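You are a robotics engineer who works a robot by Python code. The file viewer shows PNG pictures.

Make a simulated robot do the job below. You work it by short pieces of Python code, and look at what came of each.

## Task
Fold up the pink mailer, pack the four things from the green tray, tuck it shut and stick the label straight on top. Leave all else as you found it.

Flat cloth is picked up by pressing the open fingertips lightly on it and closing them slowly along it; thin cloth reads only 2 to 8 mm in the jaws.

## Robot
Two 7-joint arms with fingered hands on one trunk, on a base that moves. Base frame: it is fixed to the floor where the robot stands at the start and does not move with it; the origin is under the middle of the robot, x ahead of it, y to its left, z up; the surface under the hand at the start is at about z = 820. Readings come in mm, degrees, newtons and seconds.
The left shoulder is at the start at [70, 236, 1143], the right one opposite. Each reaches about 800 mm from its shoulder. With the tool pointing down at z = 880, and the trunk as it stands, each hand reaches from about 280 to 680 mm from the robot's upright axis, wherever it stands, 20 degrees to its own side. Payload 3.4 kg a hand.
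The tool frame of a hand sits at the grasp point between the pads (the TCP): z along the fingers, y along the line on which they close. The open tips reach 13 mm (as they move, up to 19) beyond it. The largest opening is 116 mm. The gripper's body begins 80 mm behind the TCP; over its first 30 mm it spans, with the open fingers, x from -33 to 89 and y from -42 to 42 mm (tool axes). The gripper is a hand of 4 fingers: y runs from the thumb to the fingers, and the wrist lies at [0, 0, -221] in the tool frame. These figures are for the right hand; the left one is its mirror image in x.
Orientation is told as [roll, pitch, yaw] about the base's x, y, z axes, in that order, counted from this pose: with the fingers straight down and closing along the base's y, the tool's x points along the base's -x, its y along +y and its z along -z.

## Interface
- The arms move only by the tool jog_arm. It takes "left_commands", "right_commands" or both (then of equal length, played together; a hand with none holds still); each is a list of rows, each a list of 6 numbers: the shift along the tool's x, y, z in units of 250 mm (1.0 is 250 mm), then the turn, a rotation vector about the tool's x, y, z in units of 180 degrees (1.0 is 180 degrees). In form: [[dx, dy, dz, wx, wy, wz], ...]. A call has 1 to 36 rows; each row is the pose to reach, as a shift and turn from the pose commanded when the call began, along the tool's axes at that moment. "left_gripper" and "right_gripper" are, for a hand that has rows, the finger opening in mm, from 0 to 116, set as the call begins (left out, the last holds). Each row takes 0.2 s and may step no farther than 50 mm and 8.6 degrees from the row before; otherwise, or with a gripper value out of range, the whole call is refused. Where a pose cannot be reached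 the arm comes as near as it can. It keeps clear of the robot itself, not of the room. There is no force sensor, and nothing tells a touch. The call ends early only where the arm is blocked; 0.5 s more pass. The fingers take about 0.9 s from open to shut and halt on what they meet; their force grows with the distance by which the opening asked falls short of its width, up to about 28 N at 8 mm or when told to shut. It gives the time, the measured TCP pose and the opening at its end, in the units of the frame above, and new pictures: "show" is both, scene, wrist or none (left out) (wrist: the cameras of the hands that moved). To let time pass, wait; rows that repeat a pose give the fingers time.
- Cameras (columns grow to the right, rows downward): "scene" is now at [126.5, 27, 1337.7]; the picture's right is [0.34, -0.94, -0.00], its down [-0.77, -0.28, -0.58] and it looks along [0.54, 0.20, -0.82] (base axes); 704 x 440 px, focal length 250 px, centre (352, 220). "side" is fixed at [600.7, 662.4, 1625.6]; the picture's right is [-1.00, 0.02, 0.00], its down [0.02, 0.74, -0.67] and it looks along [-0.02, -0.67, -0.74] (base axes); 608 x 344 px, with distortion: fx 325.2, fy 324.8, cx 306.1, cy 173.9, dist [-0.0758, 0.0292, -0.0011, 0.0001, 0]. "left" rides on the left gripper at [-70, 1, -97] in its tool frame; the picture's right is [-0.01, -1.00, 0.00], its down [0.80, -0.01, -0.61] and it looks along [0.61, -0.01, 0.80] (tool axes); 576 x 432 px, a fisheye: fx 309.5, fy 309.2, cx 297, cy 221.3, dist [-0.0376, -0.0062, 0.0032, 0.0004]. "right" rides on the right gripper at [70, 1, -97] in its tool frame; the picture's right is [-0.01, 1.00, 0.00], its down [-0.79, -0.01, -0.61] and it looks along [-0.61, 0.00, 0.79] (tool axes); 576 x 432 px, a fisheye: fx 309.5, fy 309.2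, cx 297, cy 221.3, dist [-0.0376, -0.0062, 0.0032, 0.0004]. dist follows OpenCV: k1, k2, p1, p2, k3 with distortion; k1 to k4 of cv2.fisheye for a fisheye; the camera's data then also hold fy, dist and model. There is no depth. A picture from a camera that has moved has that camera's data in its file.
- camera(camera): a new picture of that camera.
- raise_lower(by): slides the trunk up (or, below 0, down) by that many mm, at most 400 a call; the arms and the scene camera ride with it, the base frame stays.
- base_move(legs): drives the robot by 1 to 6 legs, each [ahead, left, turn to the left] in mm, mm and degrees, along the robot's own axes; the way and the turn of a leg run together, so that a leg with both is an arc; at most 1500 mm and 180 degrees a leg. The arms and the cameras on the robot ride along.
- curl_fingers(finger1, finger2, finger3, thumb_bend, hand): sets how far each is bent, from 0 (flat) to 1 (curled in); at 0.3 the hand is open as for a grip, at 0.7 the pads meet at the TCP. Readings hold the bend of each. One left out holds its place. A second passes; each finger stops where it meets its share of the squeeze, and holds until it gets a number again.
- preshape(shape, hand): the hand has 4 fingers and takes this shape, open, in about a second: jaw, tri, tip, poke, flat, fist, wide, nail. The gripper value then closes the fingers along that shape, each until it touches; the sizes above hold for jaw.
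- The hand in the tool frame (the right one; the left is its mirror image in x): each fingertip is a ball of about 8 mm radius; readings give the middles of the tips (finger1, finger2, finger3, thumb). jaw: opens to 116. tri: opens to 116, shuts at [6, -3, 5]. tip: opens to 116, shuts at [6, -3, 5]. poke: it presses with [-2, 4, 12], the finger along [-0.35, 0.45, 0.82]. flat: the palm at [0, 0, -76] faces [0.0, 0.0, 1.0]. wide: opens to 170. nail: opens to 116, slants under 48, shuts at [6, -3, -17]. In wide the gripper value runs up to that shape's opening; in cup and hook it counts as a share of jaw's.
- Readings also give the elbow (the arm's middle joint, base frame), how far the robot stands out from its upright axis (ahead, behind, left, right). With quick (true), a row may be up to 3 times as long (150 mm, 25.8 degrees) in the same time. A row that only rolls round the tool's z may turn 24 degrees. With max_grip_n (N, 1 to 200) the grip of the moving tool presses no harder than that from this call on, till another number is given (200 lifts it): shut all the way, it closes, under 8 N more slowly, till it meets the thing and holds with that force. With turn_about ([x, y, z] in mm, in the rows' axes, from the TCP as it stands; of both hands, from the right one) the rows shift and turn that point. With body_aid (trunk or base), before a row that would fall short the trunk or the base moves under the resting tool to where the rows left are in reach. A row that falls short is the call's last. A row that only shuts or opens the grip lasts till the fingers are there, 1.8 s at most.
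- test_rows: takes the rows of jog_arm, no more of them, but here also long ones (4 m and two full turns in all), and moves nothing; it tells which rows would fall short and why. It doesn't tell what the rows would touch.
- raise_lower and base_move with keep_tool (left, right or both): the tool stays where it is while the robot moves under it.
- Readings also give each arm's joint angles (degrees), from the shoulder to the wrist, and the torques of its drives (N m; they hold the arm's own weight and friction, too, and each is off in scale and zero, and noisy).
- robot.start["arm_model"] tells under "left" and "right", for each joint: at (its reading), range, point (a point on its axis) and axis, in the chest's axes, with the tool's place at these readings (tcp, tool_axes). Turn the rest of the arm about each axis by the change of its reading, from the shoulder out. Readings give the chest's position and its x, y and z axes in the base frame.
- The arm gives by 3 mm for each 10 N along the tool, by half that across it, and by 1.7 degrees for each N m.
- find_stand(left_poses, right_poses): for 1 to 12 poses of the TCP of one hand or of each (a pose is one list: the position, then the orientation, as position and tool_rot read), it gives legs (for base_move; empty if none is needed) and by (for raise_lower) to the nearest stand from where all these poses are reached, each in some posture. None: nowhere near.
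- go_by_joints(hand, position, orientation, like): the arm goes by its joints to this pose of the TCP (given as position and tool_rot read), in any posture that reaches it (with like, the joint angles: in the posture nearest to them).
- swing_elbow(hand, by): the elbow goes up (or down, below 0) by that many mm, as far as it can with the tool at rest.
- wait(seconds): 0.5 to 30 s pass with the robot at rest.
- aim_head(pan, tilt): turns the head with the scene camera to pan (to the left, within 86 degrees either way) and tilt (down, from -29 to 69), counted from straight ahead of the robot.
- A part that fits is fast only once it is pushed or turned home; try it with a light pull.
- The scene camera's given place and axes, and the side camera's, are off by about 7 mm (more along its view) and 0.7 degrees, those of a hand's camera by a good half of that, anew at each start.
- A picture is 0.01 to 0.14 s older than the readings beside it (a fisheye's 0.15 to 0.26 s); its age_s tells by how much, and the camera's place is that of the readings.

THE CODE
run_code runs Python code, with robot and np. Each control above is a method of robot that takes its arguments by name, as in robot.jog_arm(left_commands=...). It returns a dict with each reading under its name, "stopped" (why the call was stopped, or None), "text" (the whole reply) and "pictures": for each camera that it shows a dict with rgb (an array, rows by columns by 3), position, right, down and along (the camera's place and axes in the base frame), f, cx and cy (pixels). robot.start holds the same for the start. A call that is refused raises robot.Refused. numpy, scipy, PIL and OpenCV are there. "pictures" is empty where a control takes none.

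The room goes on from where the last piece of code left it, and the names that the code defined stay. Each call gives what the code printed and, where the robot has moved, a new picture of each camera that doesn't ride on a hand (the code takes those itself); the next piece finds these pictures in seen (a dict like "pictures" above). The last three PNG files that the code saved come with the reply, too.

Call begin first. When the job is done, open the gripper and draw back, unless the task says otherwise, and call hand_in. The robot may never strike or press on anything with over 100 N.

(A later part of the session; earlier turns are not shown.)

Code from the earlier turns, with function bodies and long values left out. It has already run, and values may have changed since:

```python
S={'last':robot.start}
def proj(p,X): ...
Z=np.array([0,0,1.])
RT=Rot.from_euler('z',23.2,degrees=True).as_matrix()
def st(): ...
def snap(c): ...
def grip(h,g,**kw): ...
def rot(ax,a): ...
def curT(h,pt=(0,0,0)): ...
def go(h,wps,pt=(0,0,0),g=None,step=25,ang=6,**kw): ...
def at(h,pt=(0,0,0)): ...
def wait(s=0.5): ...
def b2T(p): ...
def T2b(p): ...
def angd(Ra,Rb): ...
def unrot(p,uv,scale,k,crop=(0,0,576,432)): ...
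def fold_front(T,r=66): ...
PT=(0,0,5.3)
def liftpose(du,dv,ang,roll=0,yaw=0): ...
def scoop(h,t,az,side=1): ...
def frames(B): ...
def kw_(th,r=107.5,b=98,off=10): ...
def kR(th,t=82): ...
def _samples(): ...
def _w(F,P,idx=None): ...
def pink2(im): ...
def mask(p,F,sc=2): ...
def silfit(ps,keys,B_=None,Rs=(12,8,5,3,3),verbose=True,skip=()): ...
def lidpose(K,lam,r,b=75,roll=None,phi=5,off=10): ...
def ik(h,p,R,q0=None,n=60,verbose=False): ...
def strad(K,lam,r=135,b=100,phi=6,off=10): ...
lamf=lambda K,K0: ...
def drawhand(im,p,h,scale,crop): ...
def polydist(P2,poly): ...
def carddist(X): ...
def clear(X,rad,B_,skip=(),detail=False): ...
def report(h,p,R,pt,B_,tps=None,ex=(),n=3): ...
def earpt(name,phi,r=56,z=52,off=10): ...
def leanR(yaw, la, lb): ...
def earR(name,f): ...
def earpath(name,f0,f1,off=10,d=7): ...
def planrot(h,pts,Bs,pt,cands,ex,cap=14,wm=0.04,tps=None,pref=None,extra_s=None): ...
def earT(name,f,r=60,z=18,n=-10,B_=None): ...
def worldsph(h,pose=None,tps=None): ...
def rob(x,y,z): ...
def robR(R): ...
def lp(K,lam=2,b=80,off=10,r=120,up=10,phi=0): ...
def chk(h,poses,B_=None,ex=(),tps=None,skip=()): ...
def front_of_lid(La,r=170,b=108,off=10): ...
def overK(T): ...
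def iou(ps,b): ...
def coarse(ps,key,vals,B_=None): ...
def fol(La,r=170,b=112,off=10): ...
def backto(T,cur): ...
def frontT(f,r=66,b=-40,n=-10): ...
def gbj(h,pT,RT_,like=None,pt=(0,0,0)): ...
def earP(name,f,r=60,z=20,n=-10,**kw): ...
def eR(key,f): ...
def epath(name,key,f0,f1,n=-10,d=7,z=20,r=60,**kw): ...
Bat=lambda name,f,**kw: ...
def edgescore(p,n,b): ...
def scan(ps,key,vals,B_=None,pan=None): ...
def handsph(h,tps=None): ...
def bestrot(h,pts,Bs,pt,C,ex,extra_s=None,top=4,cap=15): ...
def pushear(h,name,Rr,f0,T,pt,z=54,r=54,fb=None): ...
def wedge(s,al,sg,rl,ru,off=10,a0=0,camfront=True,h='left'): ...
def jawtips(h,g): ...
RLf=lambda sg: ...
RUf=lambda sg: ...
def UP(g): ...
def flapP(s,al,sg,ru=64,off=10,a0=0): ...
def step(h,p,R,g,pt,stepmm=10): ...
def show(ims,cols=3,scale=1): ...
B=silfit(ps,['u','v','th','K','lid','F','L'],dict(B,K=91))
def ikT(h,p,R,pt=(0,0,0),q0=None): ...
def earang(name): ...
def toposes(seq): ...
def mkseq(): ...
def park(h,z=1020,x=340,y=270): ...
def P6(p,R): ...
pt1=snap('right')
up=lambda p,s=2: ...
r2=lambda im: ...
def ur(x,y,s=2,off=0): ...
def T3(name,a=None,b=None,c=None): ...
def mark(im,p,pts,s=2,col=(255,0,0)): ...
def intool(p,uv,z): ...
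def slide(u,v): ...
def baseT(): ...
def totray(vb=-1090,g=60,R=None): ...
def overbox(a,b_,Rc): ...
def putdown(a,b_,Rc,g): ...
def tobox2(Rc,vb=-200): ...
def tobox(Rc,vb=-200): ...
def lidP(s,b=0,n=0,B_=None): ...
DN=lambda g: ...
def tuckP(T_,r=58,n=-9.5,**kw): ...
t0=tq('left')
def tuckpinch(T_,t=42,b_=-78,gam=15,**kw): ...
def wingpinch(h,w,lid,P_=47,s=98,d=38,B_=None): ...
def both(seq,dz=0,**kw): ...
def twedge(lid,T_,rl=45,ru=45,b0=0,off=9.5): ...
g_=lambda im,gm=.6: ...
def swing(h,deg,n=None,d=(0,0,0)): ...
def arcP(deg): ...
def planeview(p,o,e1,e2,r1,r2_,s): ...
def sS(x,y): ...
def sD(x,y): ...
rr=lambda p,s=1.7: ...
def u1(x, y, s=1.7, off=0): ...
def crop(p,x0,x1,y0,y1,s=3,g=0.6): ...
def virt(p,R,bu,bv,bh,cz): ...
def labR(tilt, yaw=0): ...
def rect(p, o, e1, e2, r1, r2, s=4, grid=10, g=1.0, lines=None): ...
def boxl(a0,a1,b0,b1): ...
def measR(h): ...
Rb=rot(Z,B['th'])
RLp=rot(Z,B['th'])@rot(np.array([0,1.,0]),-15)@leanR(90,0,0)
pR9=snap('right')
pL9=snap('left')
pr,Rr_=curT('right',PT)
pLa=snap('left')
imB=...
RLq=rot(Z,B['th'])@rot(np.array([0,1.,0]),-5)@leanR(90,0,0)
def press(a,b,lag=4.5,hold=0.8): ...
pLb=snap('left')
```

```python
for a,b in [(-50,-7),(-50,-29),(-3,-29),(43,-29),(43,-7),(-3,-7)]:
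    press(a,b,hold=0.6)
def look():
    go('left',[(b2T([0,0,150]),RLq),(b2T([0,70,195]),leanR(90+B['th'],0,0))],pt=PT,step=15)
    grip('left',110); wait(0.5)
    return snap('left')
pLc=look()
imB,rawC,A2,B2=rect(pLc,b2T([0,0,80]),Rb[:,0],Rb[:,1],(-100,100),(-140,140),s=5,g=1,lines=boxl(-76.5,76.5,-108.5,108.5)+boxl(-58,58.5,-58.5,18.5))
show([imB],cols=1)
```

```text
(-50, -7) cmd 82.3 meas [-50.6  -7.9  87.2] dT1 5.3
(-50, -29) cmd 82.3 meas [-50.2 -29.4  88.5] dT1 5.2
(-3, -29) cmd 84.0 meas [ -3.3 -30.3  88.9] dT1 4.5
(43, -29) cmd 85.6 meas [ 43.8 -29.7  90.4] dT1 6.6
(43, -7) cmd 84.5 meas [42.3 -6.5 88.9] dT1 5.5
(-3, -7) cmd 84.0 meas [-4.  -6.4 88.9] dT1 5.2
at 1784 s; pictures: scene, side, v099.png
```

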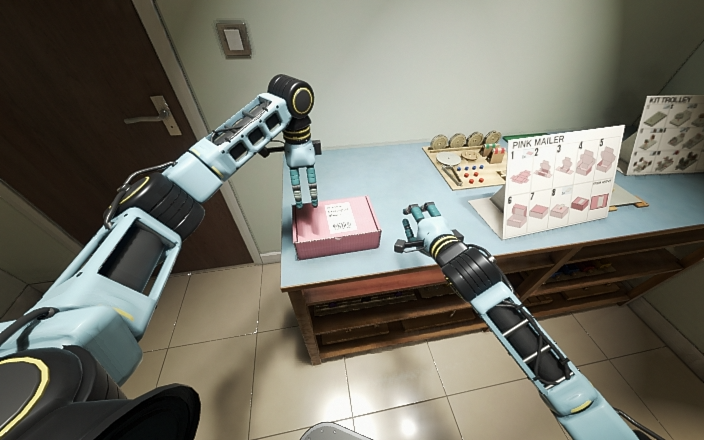

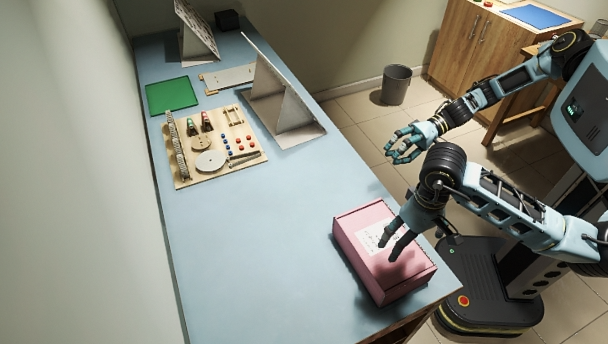

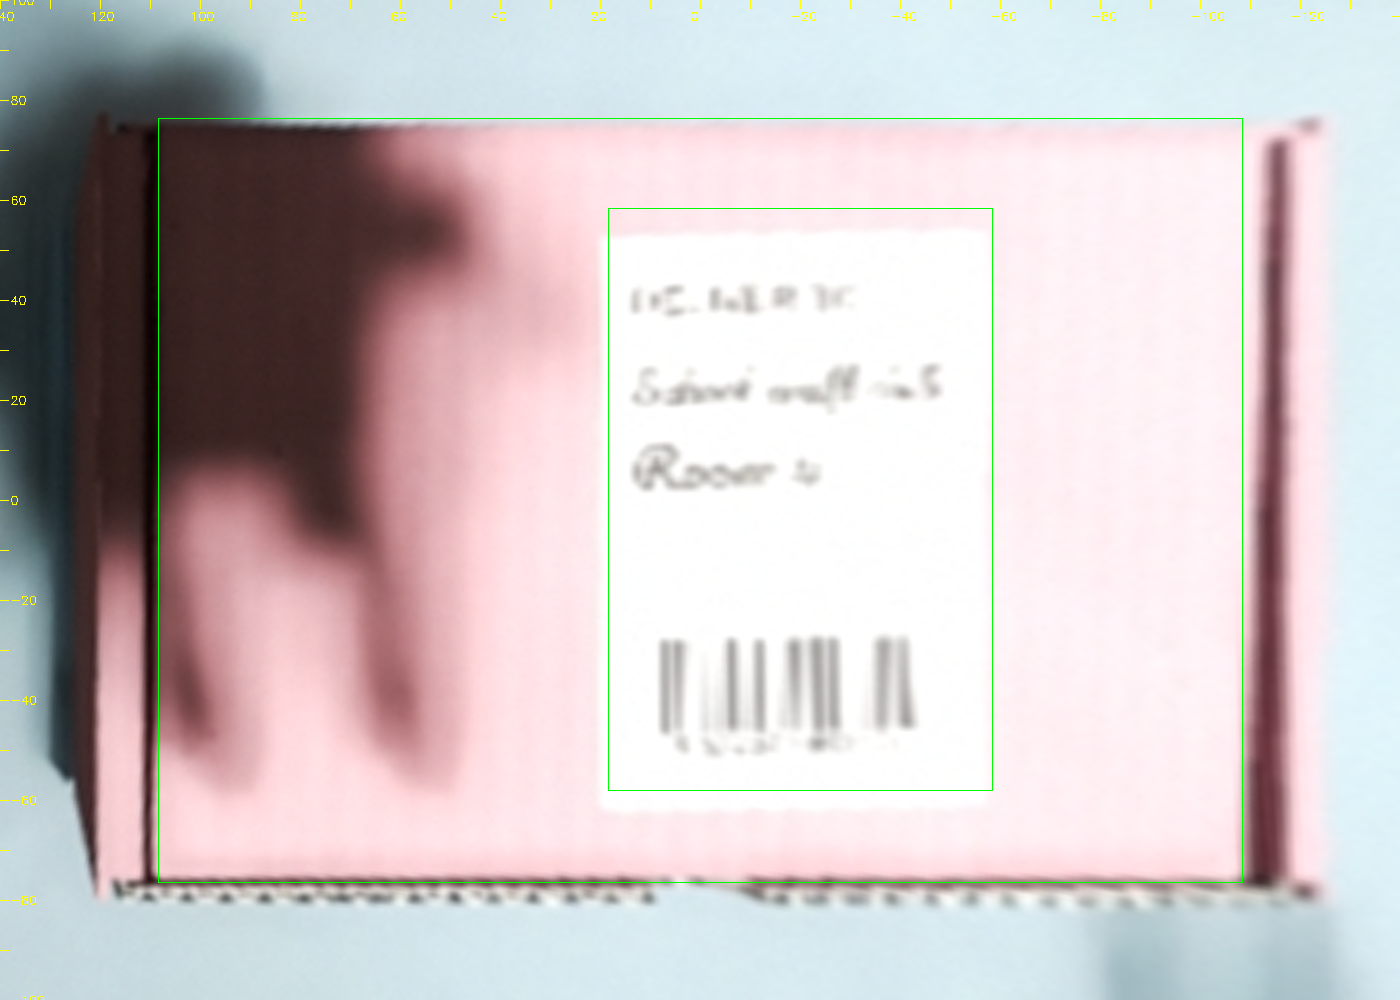

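```python
grip('left',14)
RLv=rot(Z,B['th'])@leanR(90,0,0)
go('left',[(b2T([50,-18,120]),RLv),(b2T([50,-18,96]),RLv)],pt=PT,step=12)
t0=S['last']['left_joint torques'][0]
go('left',[(b2T([50,-18,86.5]),RLv)],pt=PT,step=2)
wait(0.5)
print(T2b(at('left',PT)).round(1), t0-S['last']['left_joint torques'][0], S['last']['left_gripper_width'])
pt0=snap('left')
grip('left',8); wait(0.5)
print(T2b(at('left',PT)).round(1), t0-S['last']['left_joint torques'][0], S['last']['left_gripper_width'])
pt1=snap('left')
go('left',[(b2T([50,-18,100]),RLv)],pt=PT,step=3)
pLd=look()
imB,rawD,A2,B2=rect(pLd,b2T([0,0,80]),Rb[:,0],Rb[:,1],(-100,100),(-140,140),s=5,g=1,lines=boxl(-76.5,76.5,-108.5,108.5)+boxl(-58,58.5,-58.5,18.5))
show([np.hstack([crop(pt0,180,410,60,290,s=3,g=0.6),crop(pt1,180,410,60,290,s=3,g=0.6)]),imB],cols=1)
```

```text
Traceback (most recent call last):
  File "code235", line 3, in <module>
    go('left',[(b2T([50,-18,120]),RLv),(b2T([50,-18,96]),RLv)],pt=PT,step=12)
    ~~^^^^^^^^^^^^^^^^^^^^^^^^^^^^^^^^^^^^^^^^^^^^^^^^^^^^^^^^^^^^^^^^^^^^^^^
  File "code21", line 21, in go
    return play(L=ps,lg=g,**kw) if h=='left' else play(R=ps,rg=g,**kw)
           ~~~~^^^^^^^^^^^^^^^^
  File "code35", line 18, in play
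    if 'every row is in reach' not in t: raise Short('chunk %d/%d: '%(i,n)+' | '.join(l for l in t['text'].split('\n') if 'fingertips at' not in l))
                                         ^^^^^^^^^^^^^^^^^^^^^^^^^^^^^^^^^^^^^^^^^^^^^^^^^^^^^^^^^^^^^^^^^^^^^^^^^^^^^^^^^^^^^^^^^^^^^^^^^^^^^^^^^^^
Short: chunk 0/13: left hand would fall short: row 10, 11, 12, 13 (row 10: the arm is stretched; short by 9.0 mm and 0.0 degrees; no clear posture reaches the last pose from here; it does with the base 100.0 mm ahead and 0.0 to the left; it does with the tool turned by [12.0, -27.0, 0.0] degrees about the base axes; with body_aid the robot looks for a place from which the rows are in reach)
at 1787 s; pictures: scene, side
```

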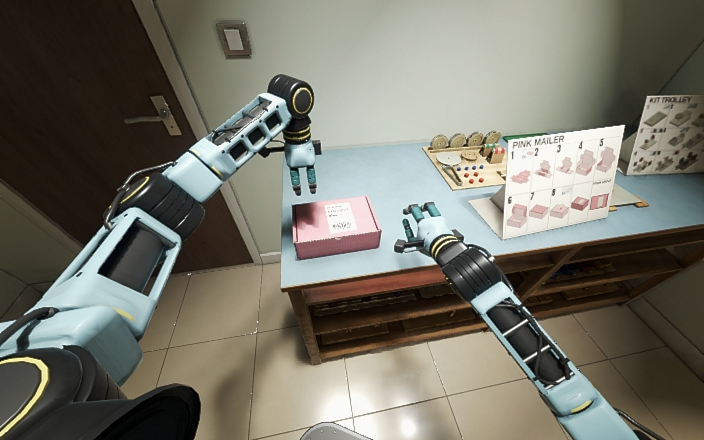

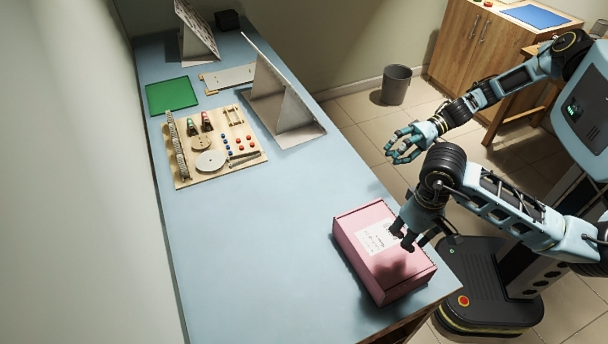

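```python
r=slide(-128,145); print(S['last']['stopped']); st()
go('left',[(b2T([50,-18,120]),RLv),(b2T([50,-18,96]),RLv)],pt=PT,step=12)
t0=S['last']['left_joint torques'][0]
go('left',[(b2T([50,-18,86.5]),RLv)],pt=PT,step=2)
wait(0.5)
print(T2b(at('left',PT)).round(1), t0-S['last']['left_joint torques'][0], S['last']['left_gripper_width'])
pt0=snap('left')
grip('left',8); wait(0.5)
print(T2b(at('left',PT)).round(1), t0-S['last']['left_joint torques'][0], S['last']['left_gripper_width'])
pt1=snap('left')
go('left',[(b2T([50,-18,100]),RLv)],pt=PT,step=3)
pLd=look()
imB,rawD,A2,B2=rect(pLd,b2T([0,0,80]),Rb[:,0],Rb[:,1],(-100,100),(-140,140),s=5,g=1,lines=boxl(-76.5,76.5,-108.5,108.5)+boxl(-58,58.5,-58.5,18.5))
show([np.hstack([crop(pt0,180,410,60,290,s=3,g=0.6),crop(pt1,180,410,60,290,s=3,g=0.6)]),imB],cols=1)
```

```text
None
left [ 519.5  130.1 1021.8] [-0.  -0.1 91.5] jaw 13.0 err [ 0.2  0.2 -0.4] q [  75   39  -56   68   69 -108 -127] elb [ 314.  341. 1160.]
right [ 391.5 -119.6 1003.4] [ 70.8  -0.1 -88.5] jaw 11.2 err [1.5 0.1 1.2] q [ 31  22 -48 108   6 -47  34] elb [ -89. -242.  990.]
t 1788.5 base [-135.  143.] -29.1 chest z 1203.0
[ 50.1 -17.9  90.8] 4.26 14.3
[ 50.  -17.5  88.3] 2.7699999999999996 6.7
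at 1800 s; pictures: scene, side, v100.png
```

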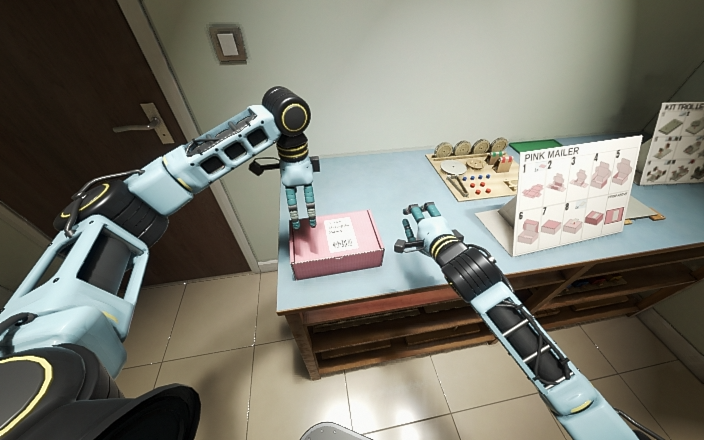

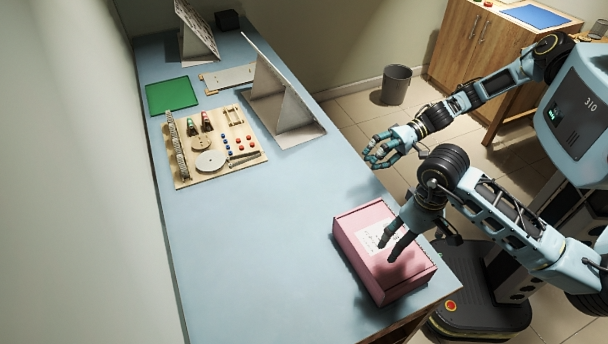

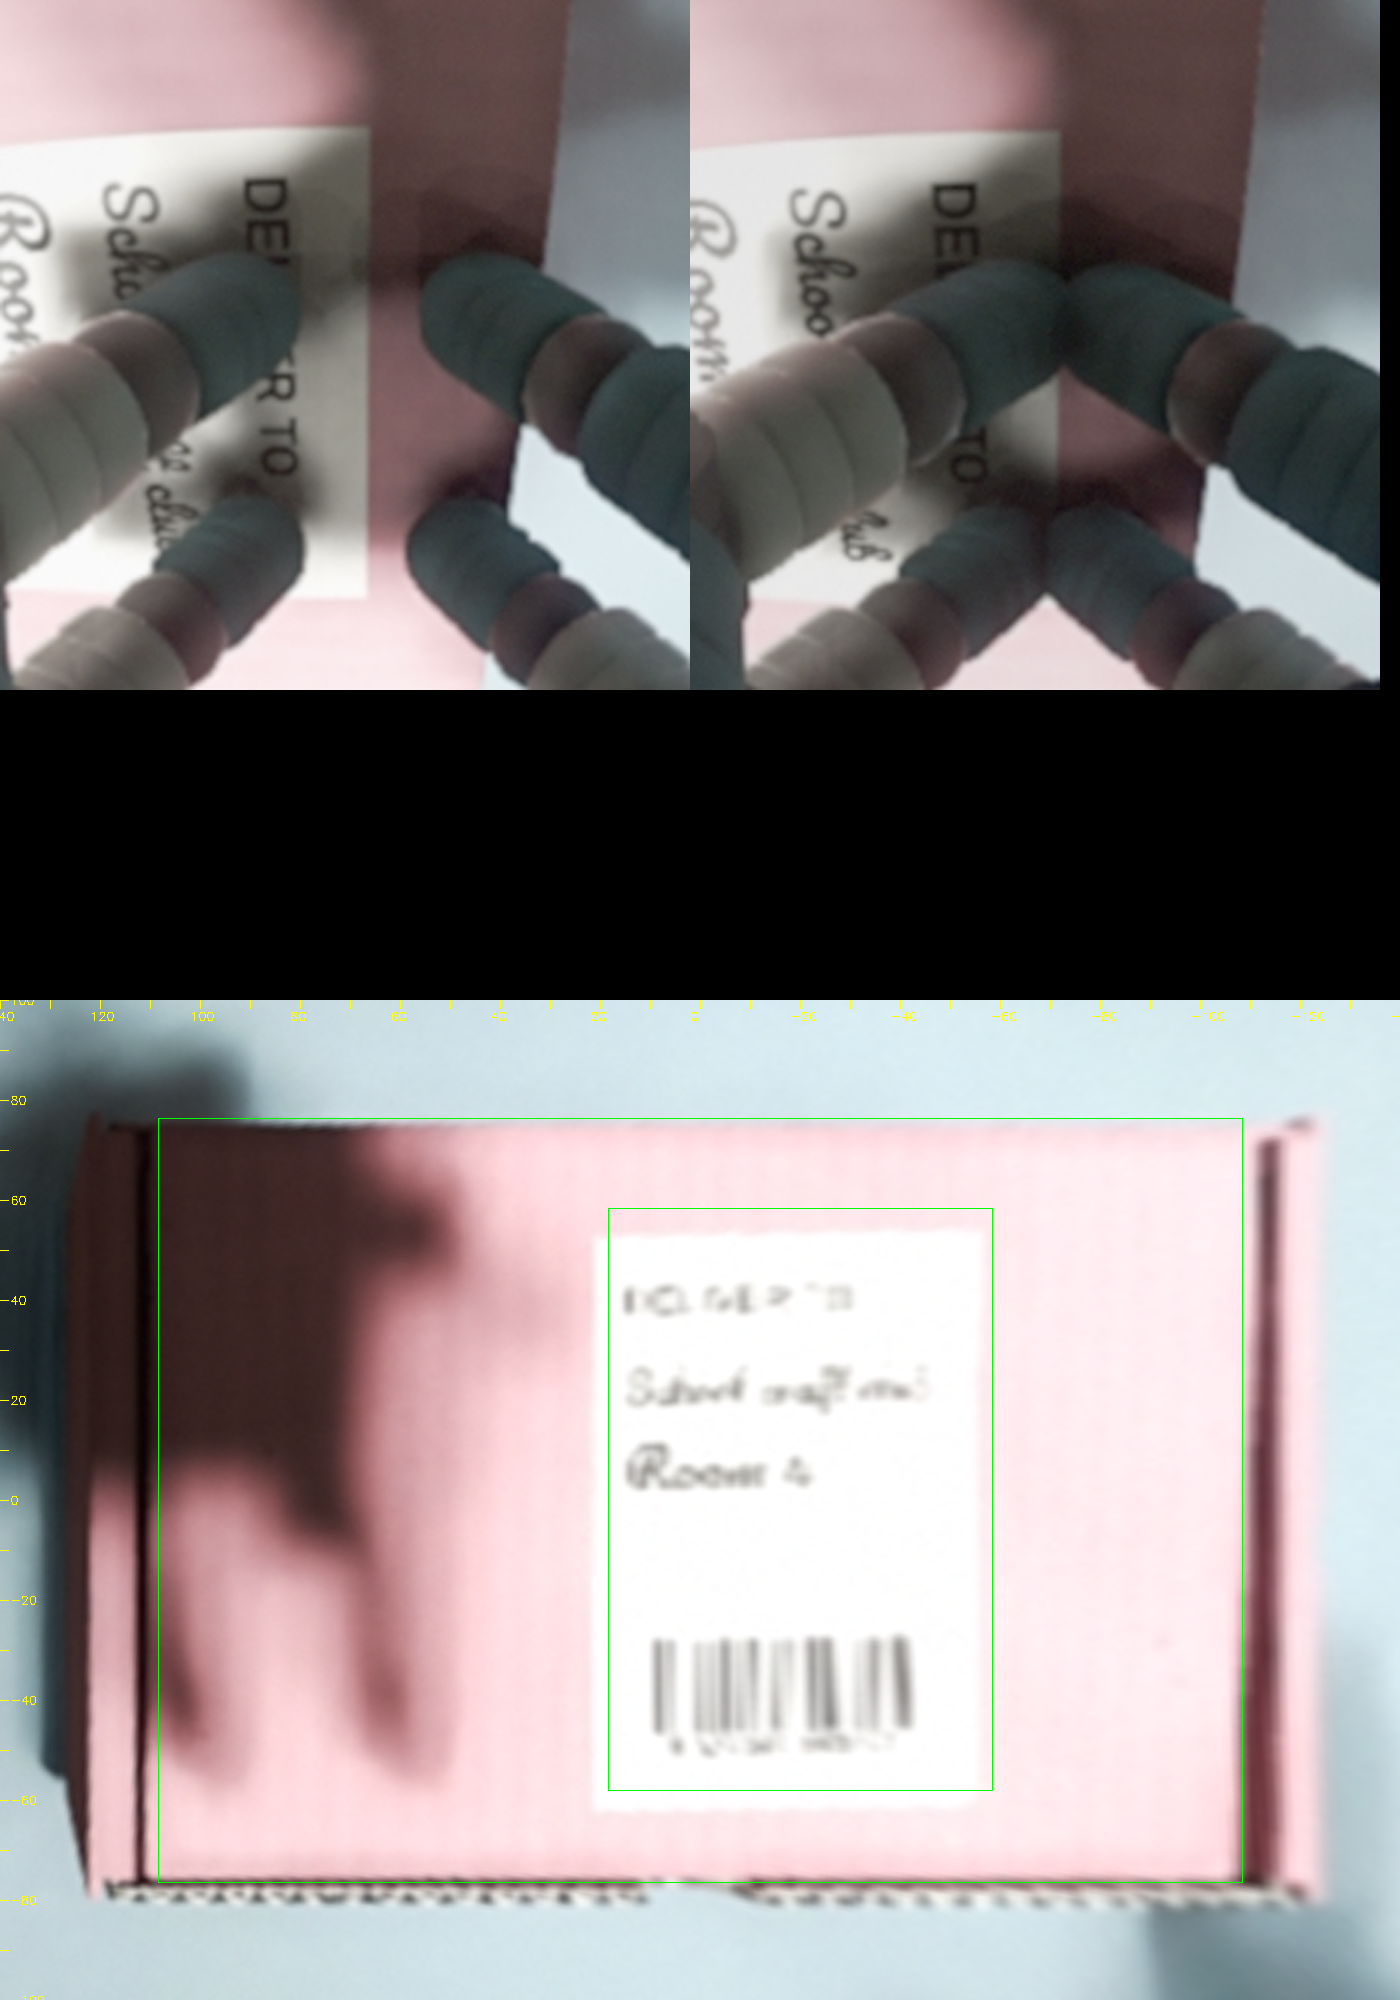

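```python
go('left',[(np.array([330,290,1060.]),leanR(125,0,0))],pt=PT,step=20,ang=5)
grip('right',90)
r=slide(-300,130); print(S['last']['stopped'])
r=robot.aim_head(pan=12,tilt=38); S['last']=r
wait(5)
st()
pF=snap('scene'); pG=snap('side')
uv=proj(pF,RT@b2T([0,0,40]))[0].astype(int); print(uv)
uv2=proj(pG,RT@b2T([0,0,40]))[0].astype(int)
show([np.hstack([crop(pF,uv[0]-58,uv[0]+58,uv[1]-50,uv[1]+50,s=6,g=1),crop(pG,uv2[0]-70,uv2[0]+70,uv2[1]-60,uv2[1]+60,s=5,g=1)]),up(pF,2)],cols=1)
```

```text
None
left [ 165.3  277.1 1065.9] [  0.2  -0.2 124.9] jaw 110.6 err [1.3 0.3 0.2] q [  66   94  -48  130  102 -102  -78] elb [  21.  538. 1218.]
right [ 223.6 -132.7 1002.7] [ 70.8   0.  -88.5] jaw 90.6 err [ 0.3  0.4 -0.1] q [ 31  22 -48 108   6 -47  34] elb [-257. -256.  987.]
t 1812.2 base [-294.  126.] -28.7 chest z 1202.5
[300 241]
at 1812 s; pictures: scene, side, v101.png
```

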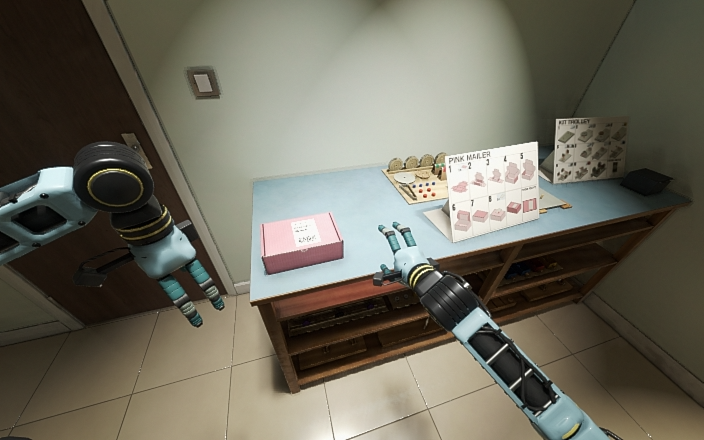

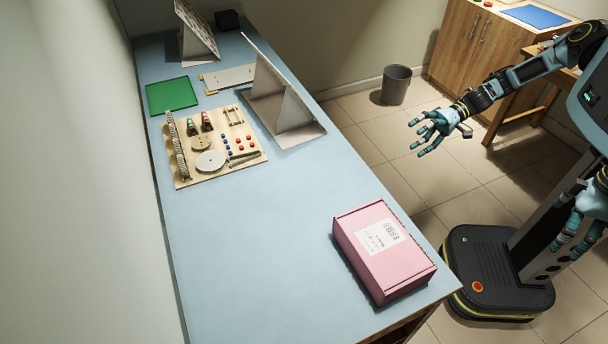

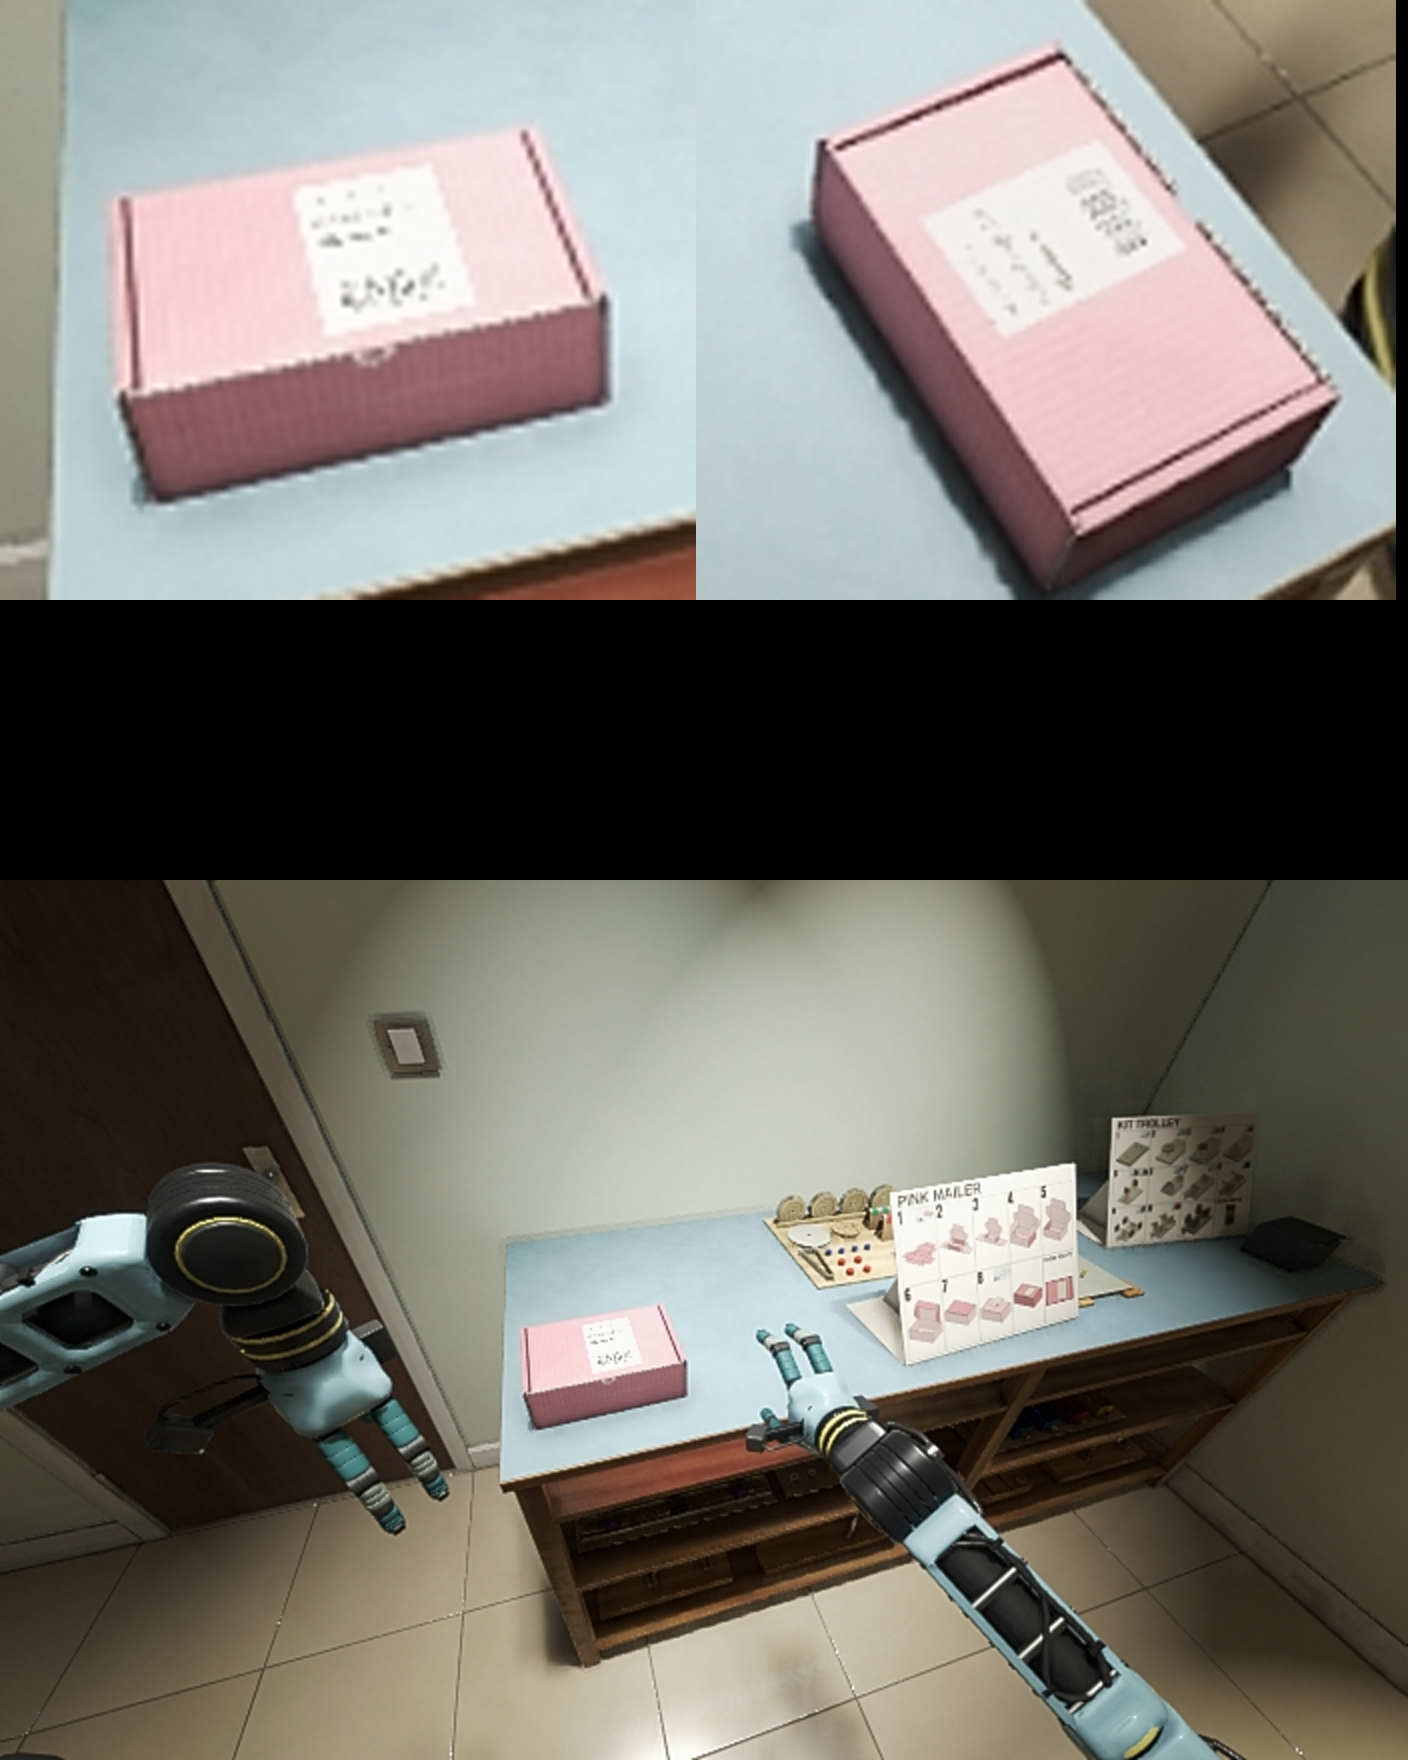

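```python
p0=robot.start['pictures'].get('side')
if p0 is None: print(robot.start['pictures'].keys())
else:
    r=robot.wait(seconds=0.5)
    show([np.hstack([crop(p0,120,350,0,200,s=4,g=0.8),crop(pG,120,350,0,200,s=4,g=0.8)]),np.hstack([crop(p0,0,608,0,344,s=1.5,g=0.9),crop(pG,0,608,0,344,s=1.5,g=0.9)])],cols=1)
```

```text
at 1813 s; pictures: scene, side, v102.png
```

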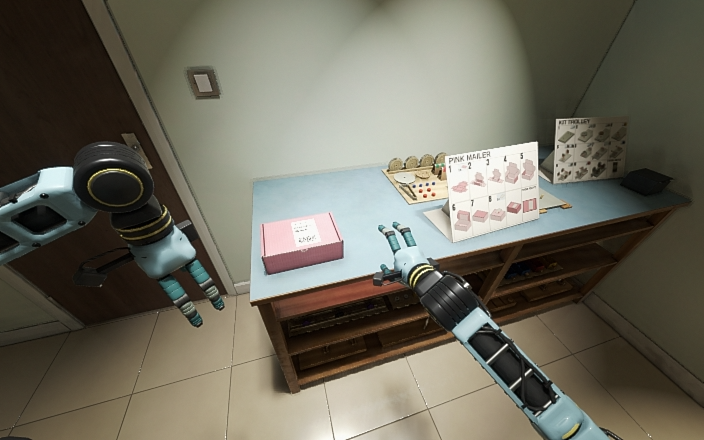

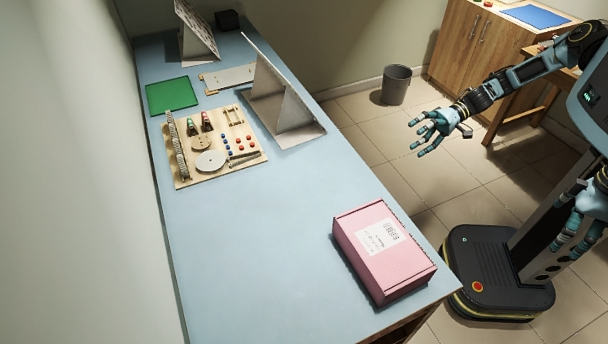

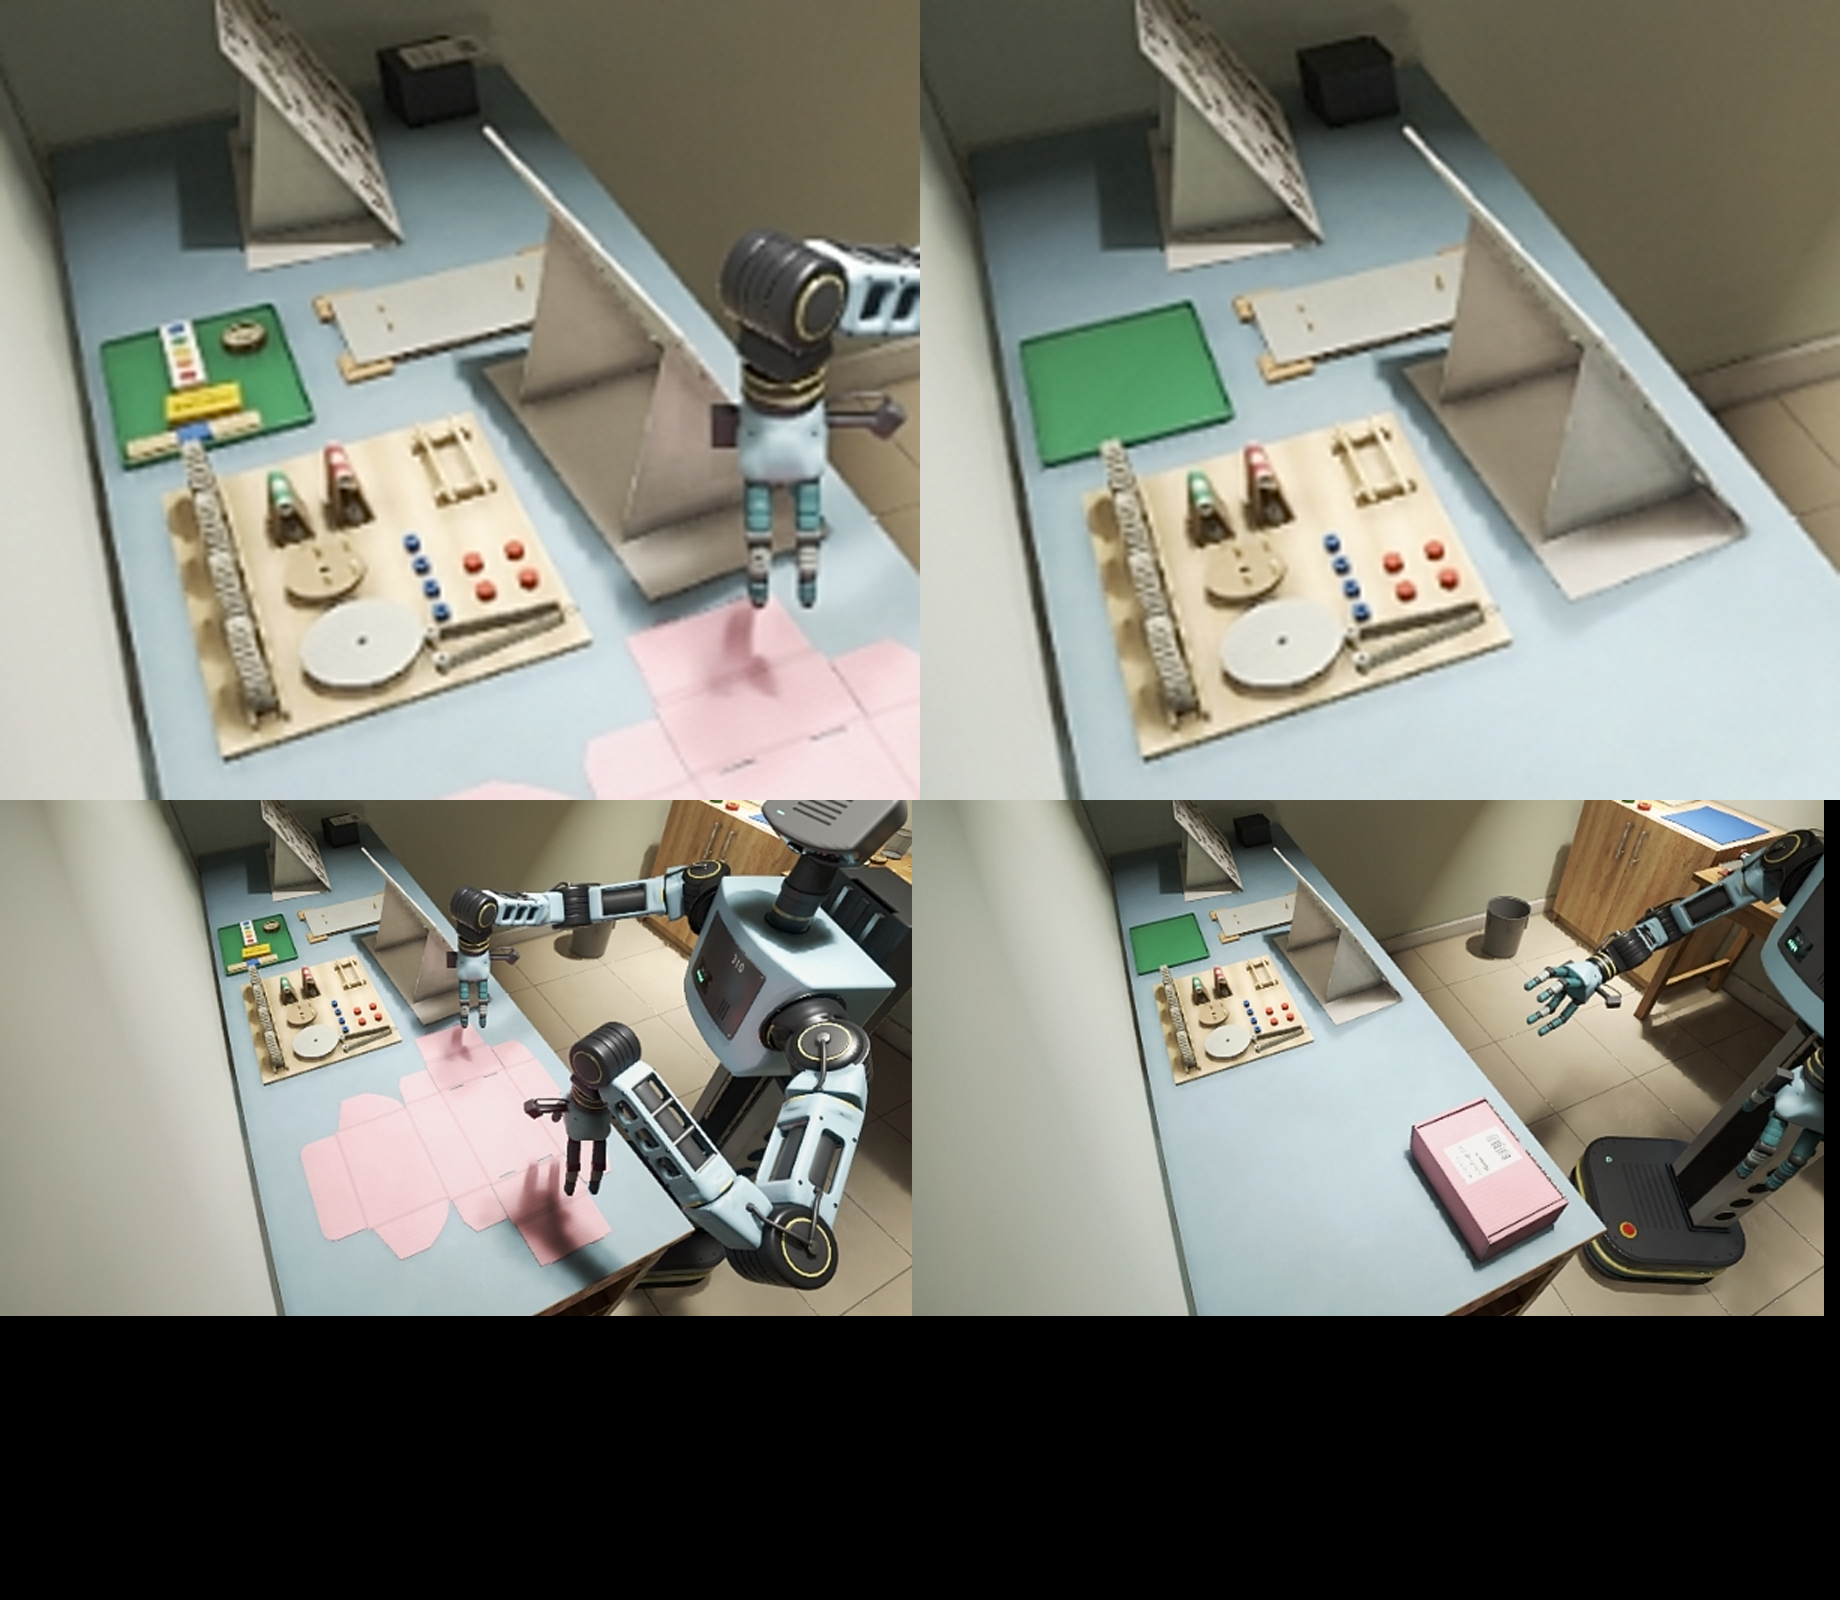

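Request:
hand_in()

```text
Handed in.
```

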